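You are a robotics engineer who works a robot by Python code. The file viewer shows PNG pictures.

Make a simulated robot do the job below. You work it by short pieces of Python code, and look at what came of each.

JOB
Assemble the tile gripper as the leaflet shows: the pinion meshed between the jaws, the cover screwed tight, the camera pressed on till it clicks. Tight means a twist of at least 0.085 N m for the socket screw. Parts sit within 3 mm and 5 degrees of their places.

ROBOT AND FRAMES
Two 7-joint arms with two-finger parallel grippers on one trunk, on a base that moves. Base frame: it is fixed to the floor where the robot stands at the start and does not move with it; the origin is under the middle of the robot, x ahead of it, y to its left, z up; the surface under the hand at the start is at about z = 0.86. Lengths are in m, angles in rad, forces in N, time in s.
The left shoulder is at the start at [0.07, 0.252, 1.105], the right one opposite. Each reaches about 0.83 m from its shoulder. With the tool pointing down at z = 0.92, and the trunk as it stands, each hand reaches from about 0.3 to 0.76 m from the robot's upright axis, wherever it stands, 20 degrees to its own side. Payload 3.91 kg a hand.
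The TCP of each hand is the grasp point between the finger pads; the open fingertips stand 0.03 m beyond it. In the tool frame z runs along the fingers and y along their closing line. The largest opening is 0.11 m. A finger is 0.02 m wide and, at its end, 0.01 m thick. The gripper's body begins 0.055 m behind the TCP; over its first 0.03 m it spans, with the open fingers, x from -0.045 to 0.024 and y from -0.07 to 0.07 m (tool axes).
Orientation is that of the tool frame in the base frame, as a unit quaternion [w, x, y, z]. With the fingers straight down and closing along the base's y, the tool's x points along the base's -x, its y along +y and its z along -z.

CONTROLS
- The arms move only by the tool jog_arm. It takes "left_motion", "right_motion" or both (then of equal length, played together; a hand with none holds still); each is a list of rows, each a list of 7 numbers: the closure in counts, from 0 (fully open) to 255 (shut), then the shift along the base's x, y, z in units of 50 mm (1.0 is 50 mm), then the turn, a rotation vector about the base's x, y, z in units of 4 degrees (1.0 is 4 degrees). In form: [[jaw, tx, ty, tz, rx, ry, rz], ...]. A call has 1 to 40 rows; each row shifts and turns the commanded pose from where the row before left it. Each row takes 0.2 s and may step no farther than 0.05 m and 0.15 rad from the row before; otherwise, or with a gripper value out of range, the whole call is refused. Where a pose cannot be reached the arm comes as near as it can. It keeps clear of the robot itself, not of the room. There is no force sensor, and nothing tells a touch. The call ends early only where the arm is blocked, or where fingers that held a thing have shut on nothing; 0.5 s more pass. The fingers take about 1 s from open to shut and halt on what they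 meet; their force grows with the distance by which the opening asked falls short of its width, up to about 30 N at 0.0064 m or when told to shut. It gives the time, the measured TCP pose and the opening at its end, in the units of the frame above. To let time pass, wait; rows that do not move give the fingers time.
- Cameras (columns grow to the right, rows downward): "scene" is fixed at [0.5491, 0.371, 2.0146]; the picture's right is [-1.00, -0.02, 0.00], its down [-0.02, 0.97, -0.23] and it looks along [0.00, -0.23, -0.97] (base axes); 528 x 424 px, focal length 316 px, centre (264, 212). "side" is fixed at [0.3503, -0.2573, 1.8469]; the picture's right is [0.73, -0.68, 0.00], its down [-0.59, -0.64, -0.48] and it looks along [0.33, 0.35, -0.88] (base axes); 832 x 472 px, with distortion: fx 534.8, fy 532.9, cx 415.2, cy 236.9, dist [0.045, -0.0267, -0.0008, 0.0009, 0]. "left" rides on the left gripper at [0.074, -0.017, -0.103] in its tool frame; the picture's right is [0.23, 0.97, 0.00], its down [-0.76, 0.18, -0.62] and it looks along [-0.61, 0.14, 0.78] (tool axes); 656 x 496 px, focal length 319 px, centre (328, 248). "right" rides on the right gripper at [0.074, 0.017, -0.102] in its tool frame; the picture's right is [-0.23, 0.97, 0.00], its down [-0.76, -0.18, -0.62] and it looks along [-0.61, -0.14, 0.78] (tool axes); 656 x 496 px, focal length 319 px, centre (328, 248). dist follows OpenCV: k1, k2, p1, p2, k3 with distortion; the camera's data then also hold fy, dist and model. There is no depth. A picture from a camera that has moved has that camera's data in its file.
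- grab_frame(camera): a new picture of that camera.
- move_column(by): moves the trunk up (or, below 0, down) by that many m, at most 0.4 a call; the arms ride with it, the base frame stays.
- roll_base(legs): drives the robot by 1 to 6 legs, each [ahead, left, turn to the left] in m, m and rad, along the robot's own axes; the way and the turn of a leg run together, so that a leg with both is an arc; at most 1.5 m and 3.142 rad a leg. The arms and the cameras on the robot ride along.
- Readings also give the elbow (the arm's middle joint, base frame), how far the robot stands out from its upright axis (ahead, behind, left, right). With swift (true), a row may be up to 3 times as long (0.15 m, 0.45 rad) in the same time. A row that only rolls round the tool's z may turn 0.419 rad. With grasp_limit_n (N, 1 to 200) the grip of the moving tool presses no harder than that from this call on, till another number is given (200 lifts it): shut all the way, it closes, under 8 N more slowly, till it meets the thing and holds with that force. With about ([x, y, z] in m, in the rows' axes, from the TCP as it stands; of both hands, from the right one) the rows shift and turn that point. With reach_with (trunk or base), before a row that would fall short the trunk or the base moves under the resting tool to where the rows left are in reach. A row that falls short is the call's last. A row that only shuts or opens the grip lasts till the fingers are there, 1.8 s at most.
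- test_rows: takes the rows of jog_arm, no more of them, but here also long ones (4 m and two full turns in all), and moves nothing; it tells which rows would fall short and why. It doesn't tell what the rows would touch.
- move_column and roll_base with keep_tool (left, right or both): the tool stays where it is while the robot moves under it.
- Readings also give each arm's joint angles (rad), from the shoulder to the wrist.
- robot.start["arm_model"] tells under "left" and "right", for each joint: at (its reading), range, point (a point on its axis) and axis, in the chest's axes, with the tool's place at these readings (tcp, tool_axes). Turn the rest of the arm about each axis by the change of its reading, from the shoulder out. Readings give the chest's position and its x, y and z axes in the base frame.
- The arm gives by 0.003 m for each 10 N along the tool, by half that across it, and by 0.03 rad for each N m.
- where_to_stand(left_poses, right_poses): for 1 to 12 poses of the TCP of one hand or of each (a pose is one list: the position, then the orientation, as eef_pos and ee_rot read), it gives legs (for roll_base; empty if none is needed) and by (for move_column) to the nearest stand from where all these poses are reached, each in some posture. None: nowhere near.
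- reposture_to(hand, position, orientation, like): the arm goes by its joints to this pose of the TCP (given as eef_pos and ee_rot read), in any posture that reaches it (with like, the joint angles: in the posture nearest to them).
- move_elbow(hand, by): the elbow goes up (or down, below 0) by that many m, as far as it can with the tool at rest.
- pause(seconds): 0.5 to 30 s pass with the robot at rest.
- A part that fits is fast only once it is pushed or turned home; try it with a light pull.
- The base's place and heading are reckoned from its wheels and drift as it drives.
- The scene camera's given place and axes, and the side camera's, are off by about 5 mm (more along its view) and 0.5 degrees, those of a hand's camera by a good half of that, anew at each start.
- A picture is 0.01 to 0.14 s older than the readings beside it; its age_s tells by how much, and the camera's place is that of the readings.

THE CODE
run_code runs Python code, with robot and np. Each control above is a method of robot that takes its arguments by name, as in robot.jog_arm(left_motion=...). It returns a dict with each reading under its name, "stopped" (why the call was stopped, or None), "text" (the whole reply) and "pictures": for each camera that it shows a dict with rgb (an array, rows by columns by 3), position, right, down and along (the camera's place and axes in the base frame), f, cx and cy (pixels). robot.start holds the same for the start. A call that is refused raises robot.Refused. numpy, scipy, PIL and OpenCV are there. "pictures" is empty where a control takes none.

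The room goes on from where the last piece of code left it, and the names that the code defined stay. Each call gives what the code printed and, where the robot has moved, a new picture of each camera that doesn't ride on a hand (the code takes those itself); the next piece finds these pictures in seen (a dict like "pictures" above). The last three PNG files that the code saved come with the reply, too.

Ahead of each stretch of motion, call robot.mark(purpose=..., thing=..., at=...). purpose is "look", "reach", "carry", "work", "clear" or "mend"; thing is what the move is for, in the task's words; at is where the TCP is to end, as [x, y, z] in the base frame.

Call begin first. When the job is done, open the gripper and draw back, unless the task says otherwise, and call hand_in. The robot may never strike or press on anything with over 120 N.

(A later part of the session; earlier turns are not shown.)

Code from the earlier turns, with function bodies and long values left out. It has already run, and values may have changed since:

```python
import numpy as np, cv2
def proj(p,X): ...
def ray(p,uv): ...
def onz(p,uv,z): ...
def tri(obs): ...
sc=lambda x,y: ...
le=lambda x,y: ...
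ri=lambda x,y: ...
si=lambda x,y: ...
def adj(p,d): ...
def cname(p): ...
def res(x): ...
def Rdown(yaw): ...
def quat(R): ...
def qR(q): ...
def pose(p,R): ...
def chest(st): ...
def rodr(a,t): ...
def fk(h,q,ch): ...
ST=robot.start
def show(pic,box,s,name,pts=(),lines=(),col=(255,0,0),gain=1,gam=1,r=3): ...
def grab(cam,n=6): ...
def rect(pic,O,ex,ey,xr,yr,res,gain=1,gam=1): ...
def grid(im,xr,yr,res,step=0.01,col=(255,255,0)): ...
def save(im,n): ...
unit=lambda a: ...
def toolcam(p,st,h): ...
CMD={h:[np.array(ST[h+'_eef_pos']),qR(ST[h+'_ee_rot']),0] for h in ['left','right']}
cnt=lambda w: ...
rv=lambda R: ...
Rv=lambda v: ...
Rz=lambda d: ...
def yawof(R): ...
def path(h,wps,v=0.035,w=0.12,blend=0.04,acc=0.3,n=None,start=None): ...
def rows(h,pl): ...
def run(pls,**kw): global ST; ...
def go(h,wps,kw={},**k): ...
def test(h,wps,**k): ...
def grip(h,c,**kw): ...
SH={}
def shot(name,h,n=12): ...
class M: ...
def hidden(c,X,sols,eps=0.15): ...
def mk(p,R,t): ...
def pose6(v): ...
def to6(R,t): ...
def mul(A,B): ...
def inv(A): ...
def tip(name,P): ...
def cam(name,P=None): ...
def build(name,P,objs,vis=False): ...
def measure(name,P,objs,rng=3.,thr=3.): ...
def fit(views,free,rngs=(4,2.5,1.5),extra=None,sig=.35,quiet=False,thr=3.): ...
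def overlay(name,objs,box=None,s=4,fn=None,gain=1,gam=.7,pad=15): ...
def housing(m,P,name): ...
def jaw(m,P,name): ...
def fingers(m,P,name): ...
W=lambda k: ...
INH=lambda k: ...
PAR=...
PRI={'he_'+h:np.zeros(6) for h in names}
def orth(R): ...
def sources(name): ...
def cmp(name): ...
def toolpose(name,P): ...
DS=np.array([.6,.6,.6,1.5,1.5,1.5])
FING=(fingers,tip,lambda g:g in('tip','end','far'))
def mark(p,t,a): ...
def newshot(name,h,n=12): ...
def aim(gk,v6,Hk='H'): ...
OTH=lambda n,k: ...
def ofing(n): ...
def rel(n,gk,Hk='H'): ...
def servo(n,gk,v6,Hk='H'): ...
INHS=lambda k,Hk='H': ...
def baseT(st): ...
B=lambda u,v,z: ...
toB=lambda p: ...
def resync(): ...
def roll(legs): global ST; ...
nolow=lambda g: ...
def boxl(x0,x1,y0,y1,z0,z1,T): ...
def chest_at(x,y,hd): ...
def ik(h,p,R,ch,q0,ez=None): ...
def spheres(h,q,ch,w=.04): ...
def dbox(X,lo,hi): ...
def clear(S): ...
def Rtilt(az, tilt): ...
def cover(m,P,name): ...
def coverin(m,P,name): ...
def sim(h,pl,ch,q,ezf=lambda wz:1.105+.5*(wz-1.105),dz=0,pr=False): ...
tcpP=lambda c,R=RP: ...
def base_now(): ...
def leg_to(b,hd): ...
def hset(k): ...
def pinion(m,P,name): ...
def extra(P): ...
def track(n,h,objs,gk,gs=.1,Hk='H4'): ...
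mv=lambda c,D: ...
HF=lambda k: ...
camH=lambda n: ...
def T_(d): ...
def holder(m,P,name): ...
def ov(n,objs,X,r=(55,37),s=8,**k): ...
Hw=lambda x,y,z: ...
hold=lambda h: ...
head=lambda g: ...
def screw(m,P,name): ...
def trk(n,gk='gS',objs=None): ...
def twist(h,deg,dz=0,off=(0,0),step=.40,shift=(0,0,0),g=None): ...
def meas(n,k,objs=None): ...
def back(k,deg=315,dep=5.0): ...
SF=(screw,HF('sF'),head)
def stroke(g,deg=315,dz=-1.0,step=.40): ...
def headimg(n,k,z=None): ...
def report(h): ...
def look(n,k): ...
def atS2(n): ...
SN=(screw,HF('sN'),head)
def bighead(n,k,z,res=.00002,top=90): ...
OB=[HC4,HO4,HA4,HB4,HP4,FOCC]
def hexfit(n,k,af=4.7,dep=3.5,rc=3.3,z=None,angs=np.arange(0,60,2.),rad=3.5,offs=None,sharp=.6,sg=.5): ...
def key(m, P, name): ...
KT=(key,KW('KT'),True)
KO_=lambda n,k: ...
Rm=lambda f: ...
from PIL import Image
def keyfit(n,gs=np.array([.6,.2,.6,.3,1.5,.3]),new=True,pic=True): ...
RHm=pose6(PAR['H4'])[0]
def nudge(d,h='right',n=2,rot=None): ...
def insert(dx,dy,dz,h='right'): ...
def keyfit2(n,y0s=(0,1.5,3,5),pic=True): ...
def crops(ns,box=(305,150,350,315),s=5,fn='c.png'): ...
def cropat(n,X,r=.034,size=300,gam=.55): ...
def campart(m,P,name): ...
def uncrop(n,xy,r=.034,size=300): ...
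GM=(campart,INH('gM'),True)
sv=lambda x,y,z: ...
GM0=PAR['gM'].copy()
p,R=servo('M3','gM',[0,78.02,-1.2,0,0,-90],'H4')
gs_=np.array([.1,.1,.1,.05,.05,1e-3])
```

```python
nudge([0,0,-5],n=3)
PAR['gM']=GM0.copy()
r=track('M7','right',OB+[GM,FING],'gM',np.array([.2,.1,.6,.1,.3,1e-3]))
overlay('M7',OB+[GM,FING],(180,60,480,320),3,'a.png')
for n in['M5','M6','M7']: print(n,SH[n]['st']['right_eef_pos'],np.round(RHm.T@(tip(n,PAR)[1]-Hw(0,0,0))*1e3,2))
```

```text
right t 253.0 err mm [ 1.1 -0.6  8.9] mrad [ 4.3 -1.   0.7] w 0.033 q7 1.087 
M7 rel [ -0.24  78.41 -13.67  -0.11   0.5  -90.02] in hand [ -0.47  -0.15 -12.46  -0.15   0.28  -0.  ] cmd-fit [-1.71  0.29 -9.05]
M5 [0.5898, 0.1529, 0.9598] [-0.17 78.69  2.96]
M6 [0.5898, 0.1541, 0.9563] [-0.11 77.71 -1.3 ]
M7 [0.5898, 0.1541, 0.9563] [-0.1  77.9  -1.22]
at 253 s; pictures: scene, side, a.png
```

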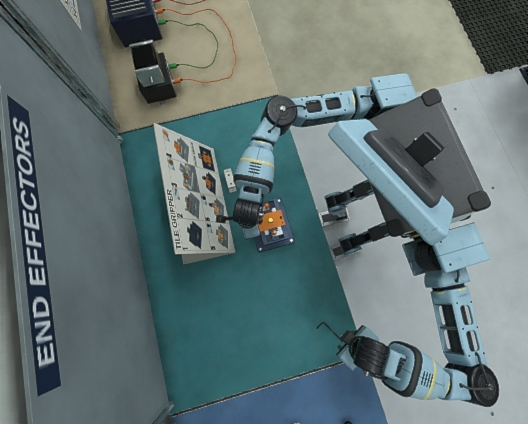

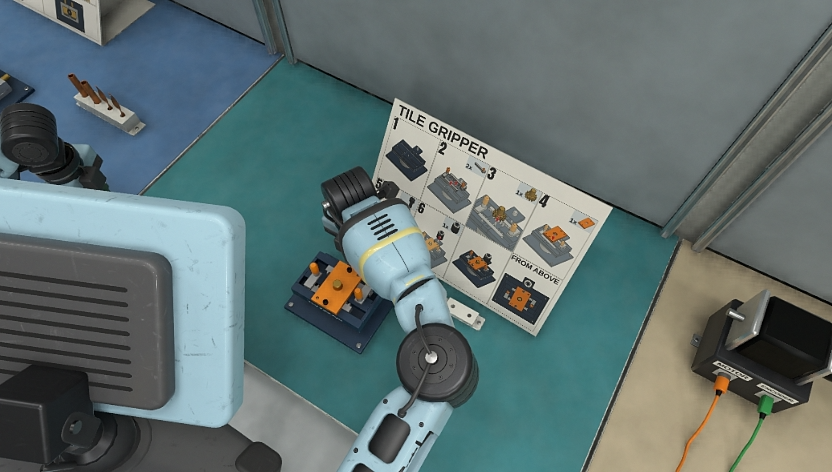

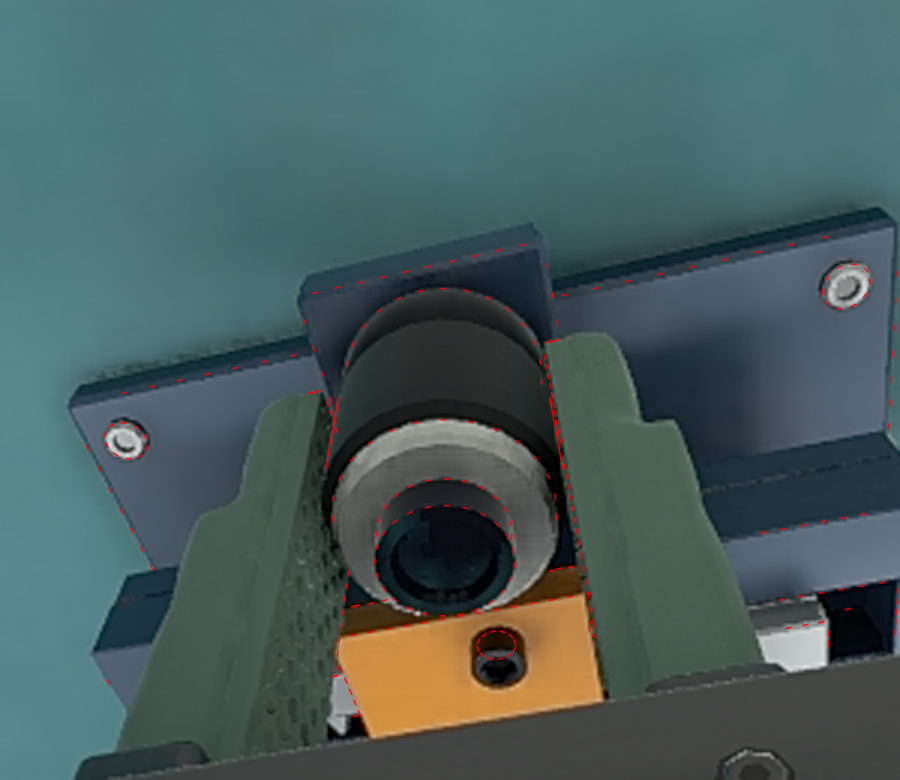

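```python
mark('work','camera: check with a light pull',CMD['right'][0]+[0,0,.0148])
nudge([0,0,14.8],n=4)
PAR['gM']=GM0.copy()
r=track('M8','right',OB+[GM,FING],'gM',np.array([.2,.1,.6,.1,.3,1e-3]))
for n in['M6','M7','M8']: print(n,SH[n]['st']['right_eef_pos'],np.round(RHm.T@(tip(n,PAR)[1]-Hw(0,0,0))*1e3,2))
for k,v in dict(ub=-14.5,ubr=6.,ut=-2.4,utr=5.1).items(): PAR[k]=np.float64(v);PRI[k]=np.float64(v)
def stud(m,P,name):
    m.circ(0,0,P['ub'],P['ubr'],24,'bot');m.circ(0,0,P['ut'],P['utr'],24,'top');m.sil(0,0,P['ub'],P['ut']-2,P['ubr'],8,'side');m.cyl(0,0,P['ub']+.2,P['ut']-1.5,P['ubr']-.05)
PAR['U']=np.array([0,78,0,0,0,0.]);PRI['U']=PAR['U'].copy();SU=(stud,HF('U'),True)
sv_=['P6','P7','C6','S10','U3','W0e','W6e','W3']
fit({n:[SU] for n in sv_},{'ub':1.5,'ubr':.5,'ut':1,'utr':.5,'U':np.array([.3,.3,1e-3,1e-3,1e-3,1e-3])},rngs=(2.5,1.5),thr=1.5)
ims=[cv2.resize(np.array(overlay(n,[SU],None,8,None,gam=.6,pad=5)),(300,300)) for n in sv_]
Image.fromarray(np.vstack([np.hstack(ims[:4]),np.hstack(ims[4:])])).save('a.png')
```

```text
right t 254.0 err mm [ 1.1 -0.6 -5.9] mrad [ 2.6 -3.2  0.7] w 0.033 q7 1.096 
M8 rel [ -0.23  78.78 -13.42  -0.09   0.55 -90.04] in hand [ -0.46  -0.16 -12.48  -0.15   0.27  -0.  ] cmd-fit [-2.02  0.19  5.46]
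M6 [0.5898, 0.1541, 0.9563] [-0.11 77.71 -1.3 ]
M7 [0.5898, 0.1541, 0.9563] [-0.1  77.9  -1.22]
M8 [0.5898, 0.1541, 0.9563] [-0.09 78.26 -0.94]
P6 n 53 med|r| 0.20; P7 n 54 med|r| 0.18; C6 n 54 med|r| 0.16; S10 n 54 med|r| 0.15; U3 n 53 med|r| 0.19; W0e n 54 med|r| 0.21; W6e n 54 med|r| 0.28; W3 n 52 med|r| 0.26; 
   ub -13.94 +- [0.12];   ubr 5.83 +- [0.03];   ut -1.84 +- [0.08];   utr 5.0 +- [0.03];   U [-0.03 77.71  0.   -0.    0.    0.  ] +- [0.03 0.05 0.   0.   0.   0.  ]
at 254 s; pictures: scene, side, a.png
```

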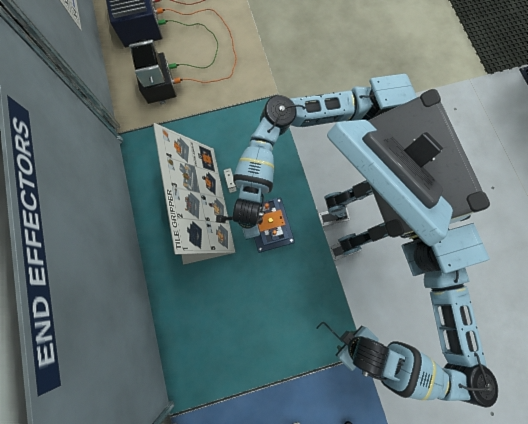

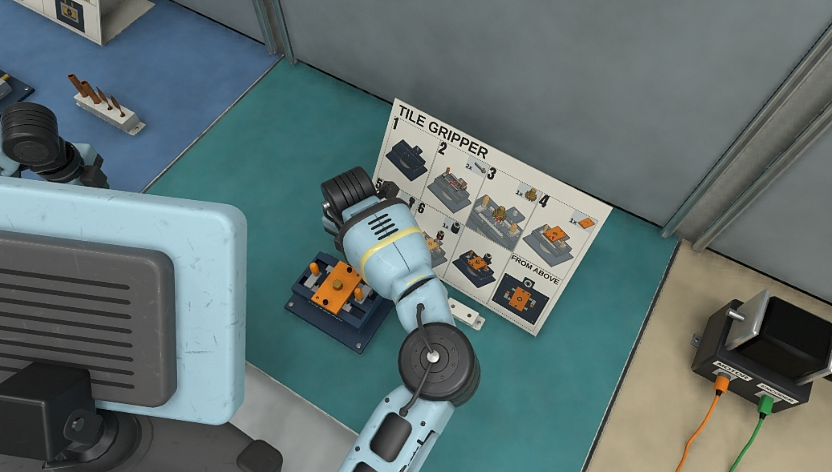

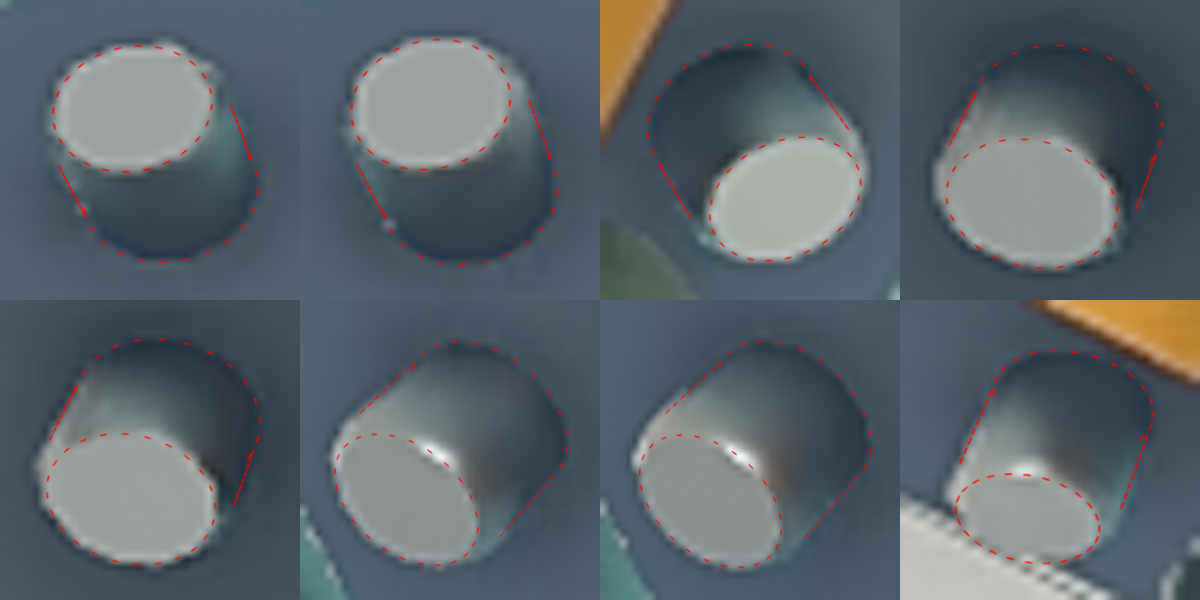

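```python
nudge([0,0,1.6],n=1)
PAR['gM']=GM0.copy()
r=track('M9','right',OB+[GM,FING],'gM',np.array([.2,.1,.6,.1,.3,1e-3]))
for n in['M6','M7','M8','M9']: print(n,SH[n]['st']['right_eef_pos'],np.round(RHm.T@(tip(n,PAR)[1]-Hw(0,0,0))*1e3,2))
```

```text
right t 254.4 err mm [ 1.1 -0.6 -7.5] mrad [ 2.3 -1.3  0.7] w 0.033 q7 1.096 
M9 rel [ -0.25  78.51 -13.63  -0.09   0.48 -90.05] in hand [ -0.45  -0.16 -12.49  -0.15   0.27  -0.  ] cmd-fit [-1.81  0.23  7.27]
M6 [0.5898, 0.1541, 0.9563] [-0.11 77.71 -1.3 ]
M7 [0.5898, 0.1541, 0.9563] [-0.1  77.9  -1.22]
M8 [0.5898, 0.1541, 0.9563] [-0.09 78.26 -0.94]
M9 [0.5898, 0.1541, 0.9563] [-0.11 78.01 -1.14]
at 254 s; pictures: scene, side
```

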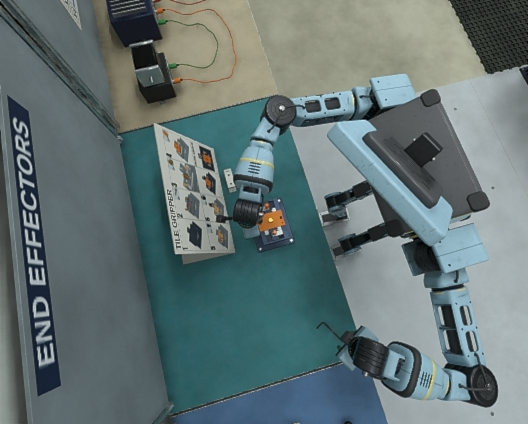

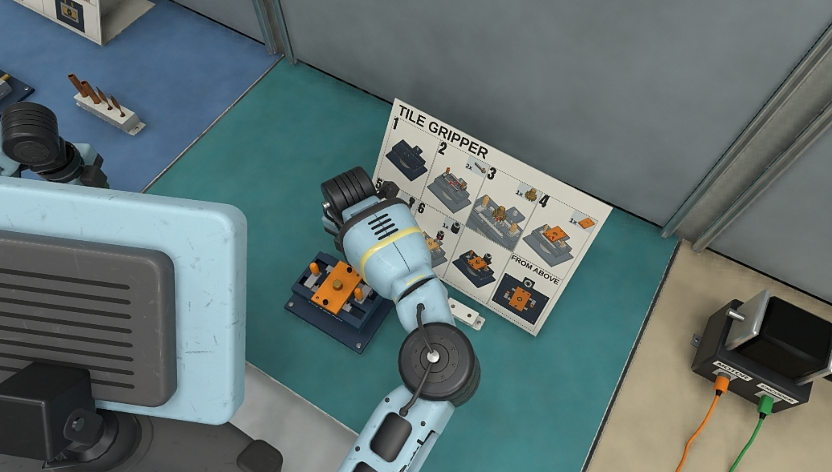

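```python
p0,R0,_=CMD['right'];p1=p0+[0,0,-.0036]
pE=Hw(130,50,160)
mark('clear','camera',pE)
run({'right':[(p1,R0,255),(p1,R0,cnt(.056))]})
print(ST['right_gripper_width'])
if ST['right_gripper_width']>.045:
    go('right',[(p1+[0,0,.085],None),(pE,None)],v=.03,blend=.03)
newshot('Z1','right');newshot('Z1l','left')
PAR['Mf']=np.array([0,78,-14,0,0,0.]);PRI['Mf']=PAR['Mf'].copy();MF=(campart,HF('Mf'),True)
fit({'Z1':OB+[MF,SN,SF,FING]},{'d_Z1':DS*[2,2,2,1,1,1],'Mf':np.array([.5,.5,1,1,1,1e-3]),'jA':np.array([1,.3,.3,1e-3,1e-3,.5]),'jB':np.array([1,.3,.3,1e-3,1e-3,.5]),'cv':np.array([.5,.5,.5,1e-3,1e-3,.5])})
overlay('Z1',OB+[MF,SN,SF],(90,60,340,320),4,'a.png')
show(SH['Z1'],(90,60,340,320),4,'b.png',gam=.75)
KT0=PAR['KT'].copy();PRI['KT']=KT0.copy()
fit({'Z1l':[KT,FING]},{'KT':np.array([3,3,1e-3,1e-3,1e-3,3])});print(KT0)
Image.fromarray(SH['Z1l']['rgb'].astype(np.uint8)).save('c.png')
```

```text
right t 255.2 err mm [-1.5 -0.7 -2.5] mrad [ 2.3 -1.3  0.7] w 0.056 q7 1.1 
0.056
  right t 257.6 err mm [-1.  -0.8 -3. ] mrad [ 2.6 -3.2  0.7] w 0.056 q7 1.018 
Z1 n 714 med|r| 0.16; 
   d_Z1 [ 1.42  0.76  0.89  0.29 -1.36 -0.38] +- [0.23 0.2  0.3  1.07 1.11 0.87]
   Mf [ -0.24  77.83 -13.1   -0.4    0.48   0.  ] +- [0.31 0.17 0.62 0.24 0.34 0.  ]
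   jA [-49.28   0.04  -0.03   0.     0.     0.03] +- [0.25 0.17 0.26 0.   0.   0.41]
   jB [  48.02    0.35   -0.09    0.      0.   -179.91] +- [0.18 0.17 0.26 0.   0.   0.2 ]
   cv [-0.01  0.03  8.04  0.    0.    0.28] +- [0.21 0.15 0.34 0.   0.   0.16]

Z1l n 192 med|r| 0.13; 
   KT [329.1  474.12 861.27  -0.     0.   134.75] +- [0.13 0.09 0.   0.   0.   0.12]

[329.2181 474.1241 861.27     0.       0.     135.1182]
at 258 s; pictures: scene, side, a.png, b.png, c.png
```

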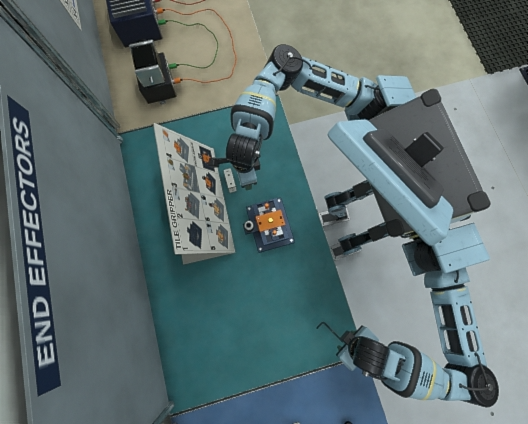

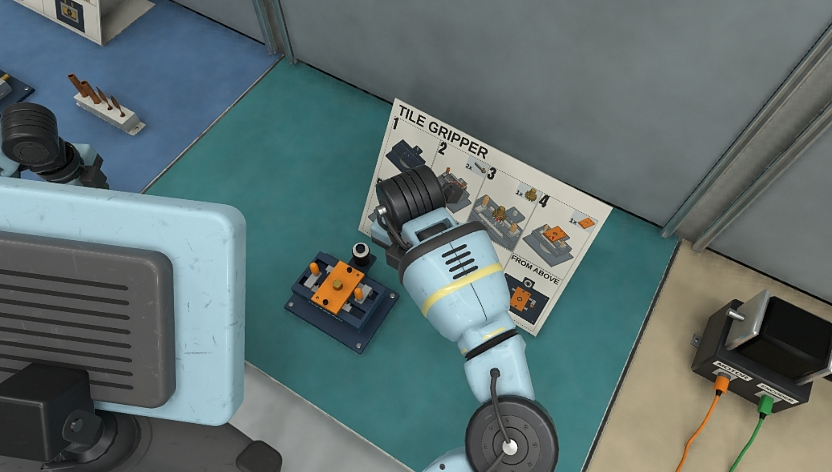

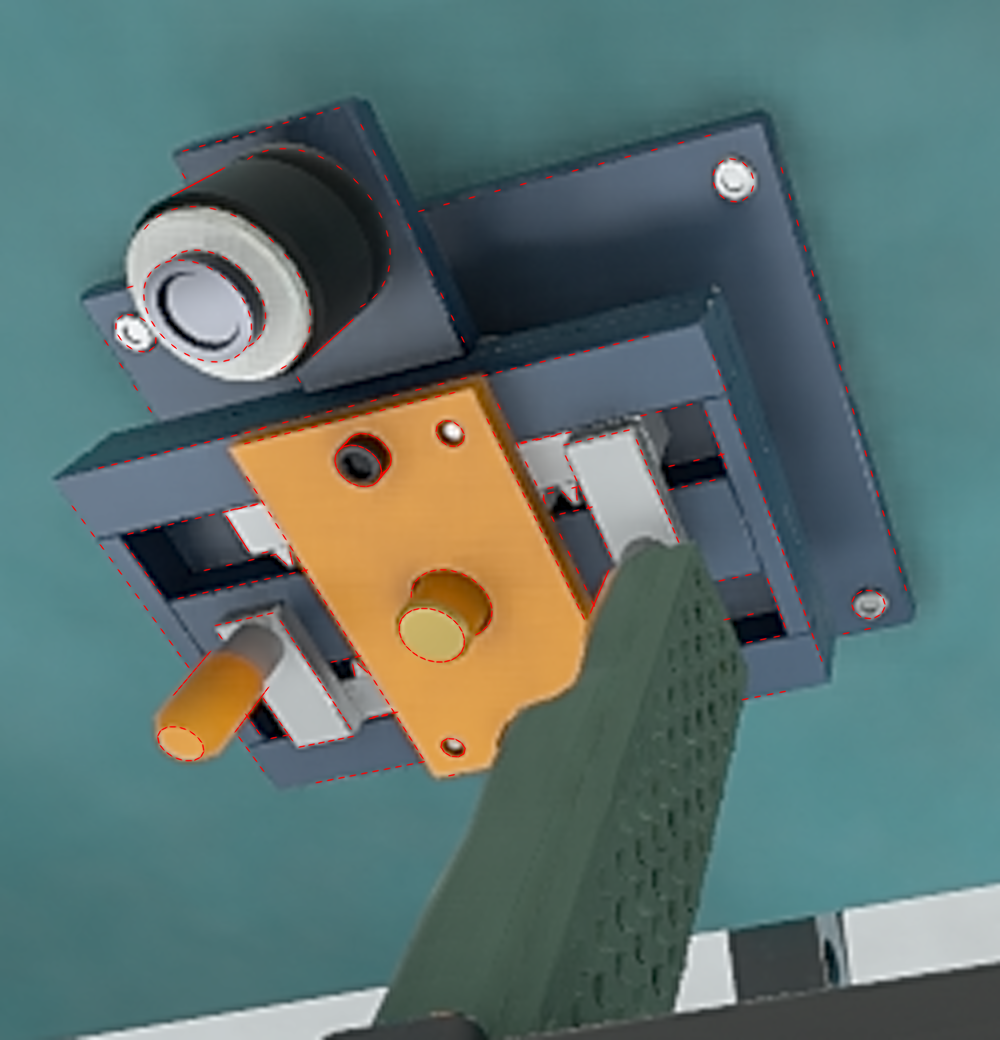

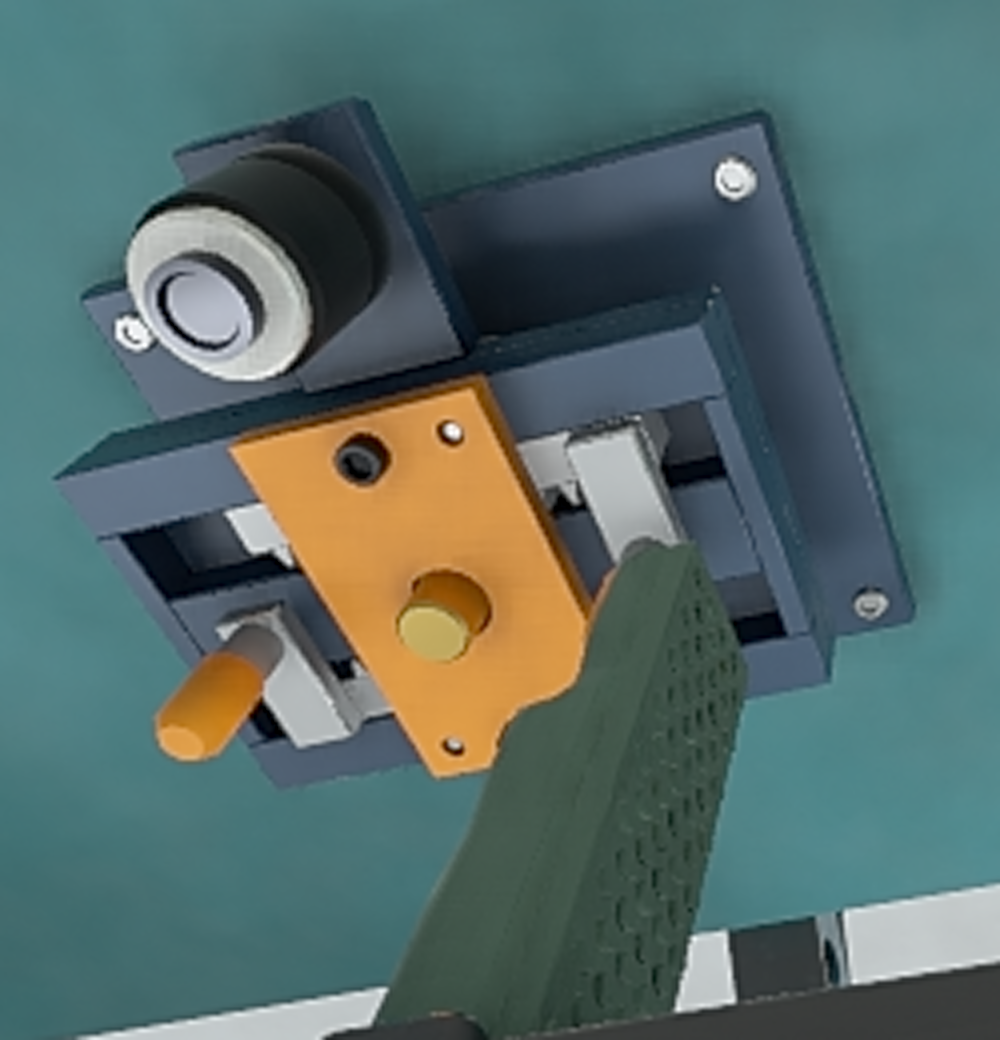

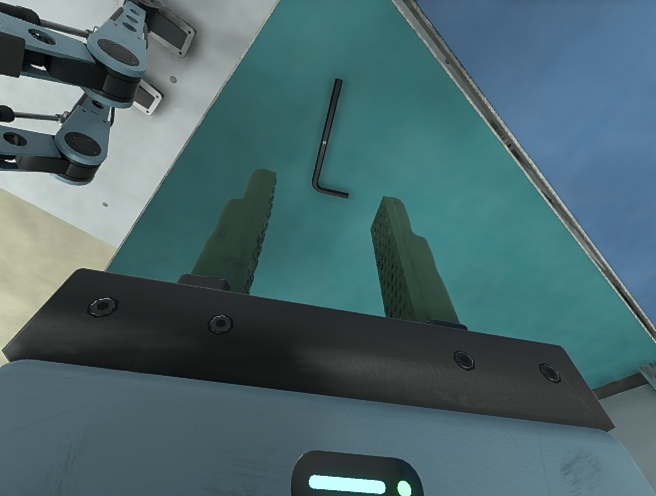

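```python
def avg(c,n=8):
    out=[]
    for i in range(n):
        g_=robot.grab_frame(camera=c);g_=g_['pictures'][c] if 'pictures' in g_ else g_
        out.append(g_['rgb'].astype(np.float32))
    return np.mean(out,0)
zs,zd=avg('scene'),avg('side')
a=np.hstack([SH['0scene']['rgb'],zs]).astype(np.uint8);Image.fromarray(a).resize((1584,636),Image.LANCZOS).save('a.png')
Image.fromarray(np.vstack([SH['0side']['rgb'],zd]).astype(np.uint8)).save('b.png')
up=lambda im,b,s:cv2.resize(np.ascontiguousarray(im[b[1]:b[3],b[0]:b[2]]).astype(np.float32),(s,s),interpolation=cv2.INTER_CUBIC).clip(0,255).astype(np.uint8)
s0=SH['0side'].get('rgbf',SH['0side']['rgb'])
Image.fromarray(np.hstack([up(s0,(445,232,555,342),660),up(zd,(278,232,408,362),660)])).save('c.png')
print(ST['left_gripper_width'],ST['right_gripper_width'])
```

```text
0.0489 0.056
at 258 s; pictures: a.png, b.png, c.png
```

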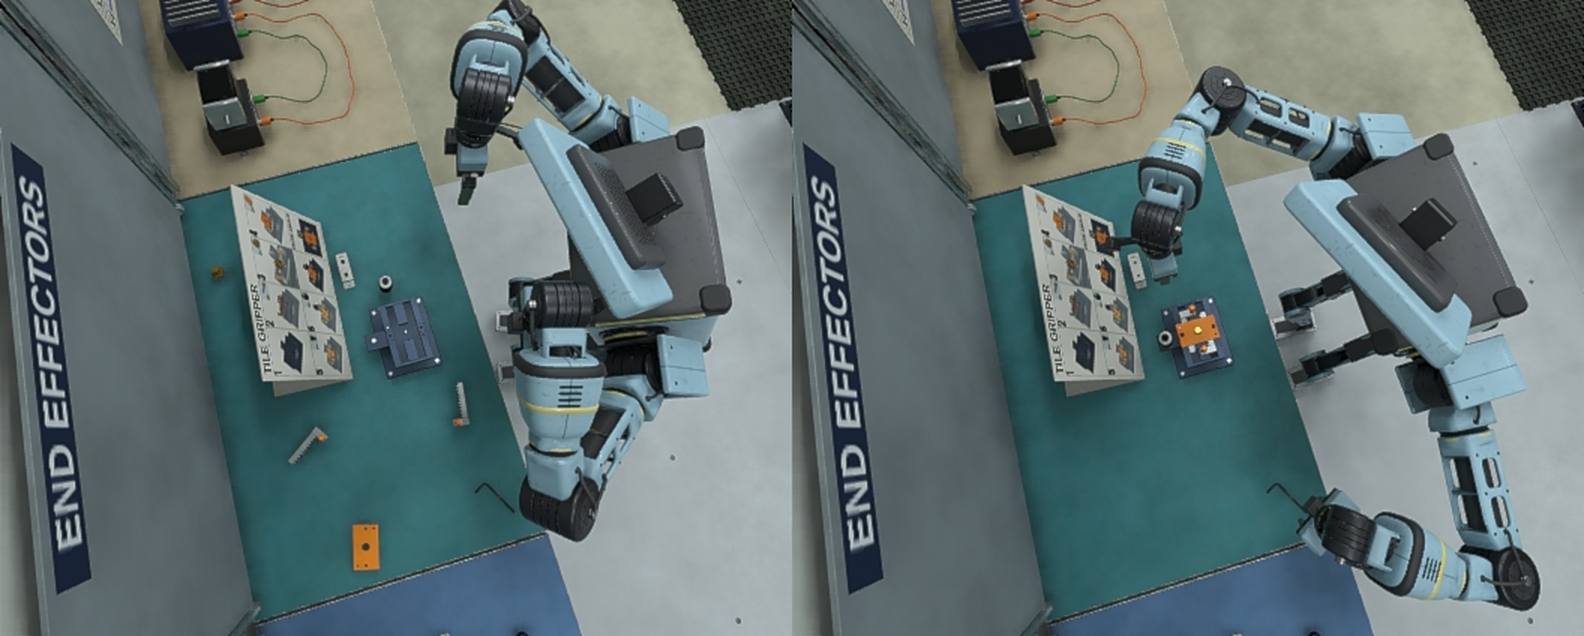

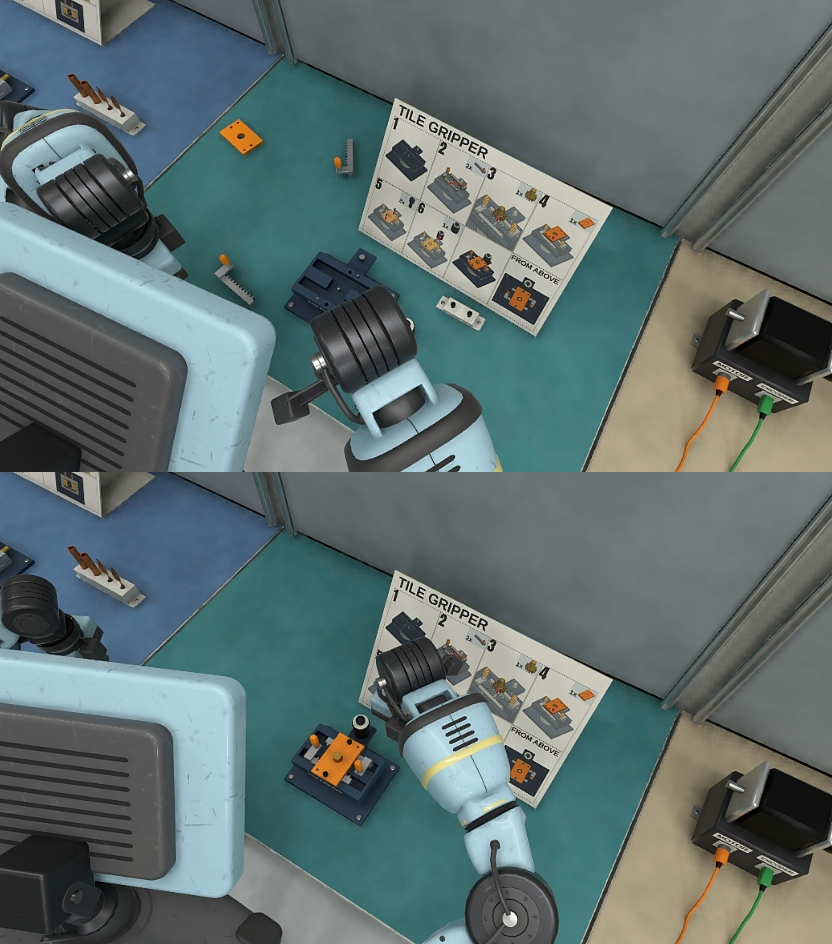

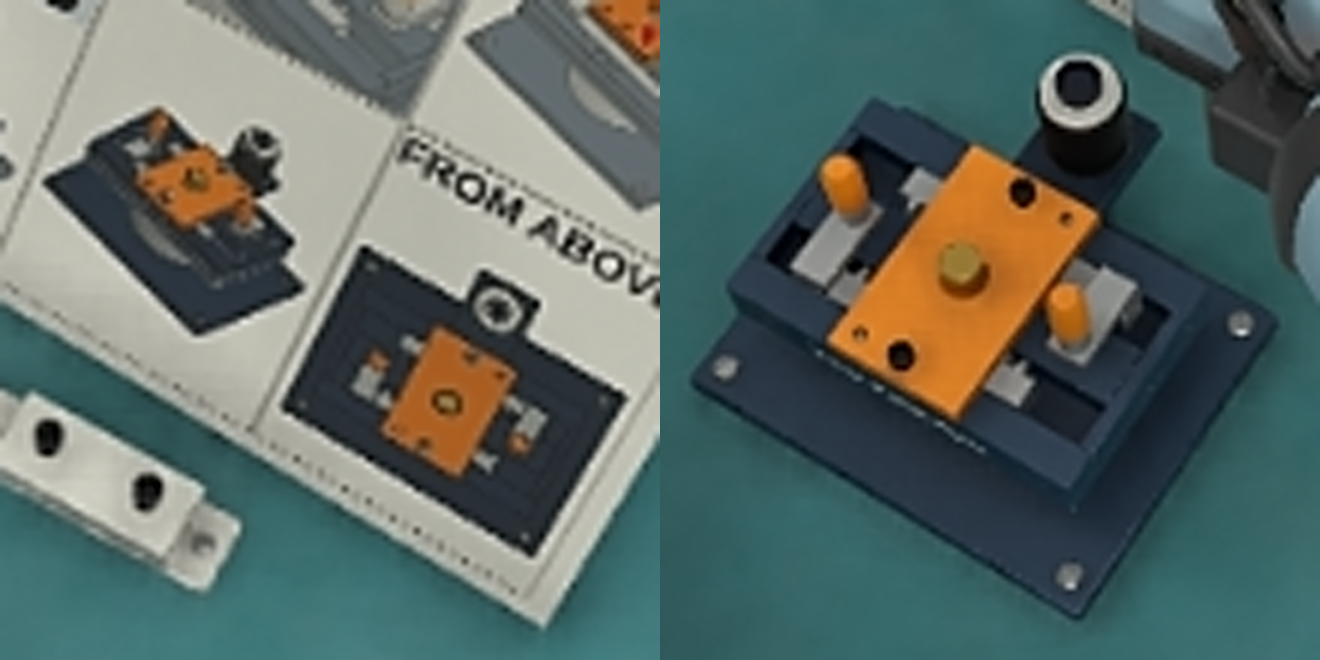

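Request:
hand_in()

```text
Handed in.
```

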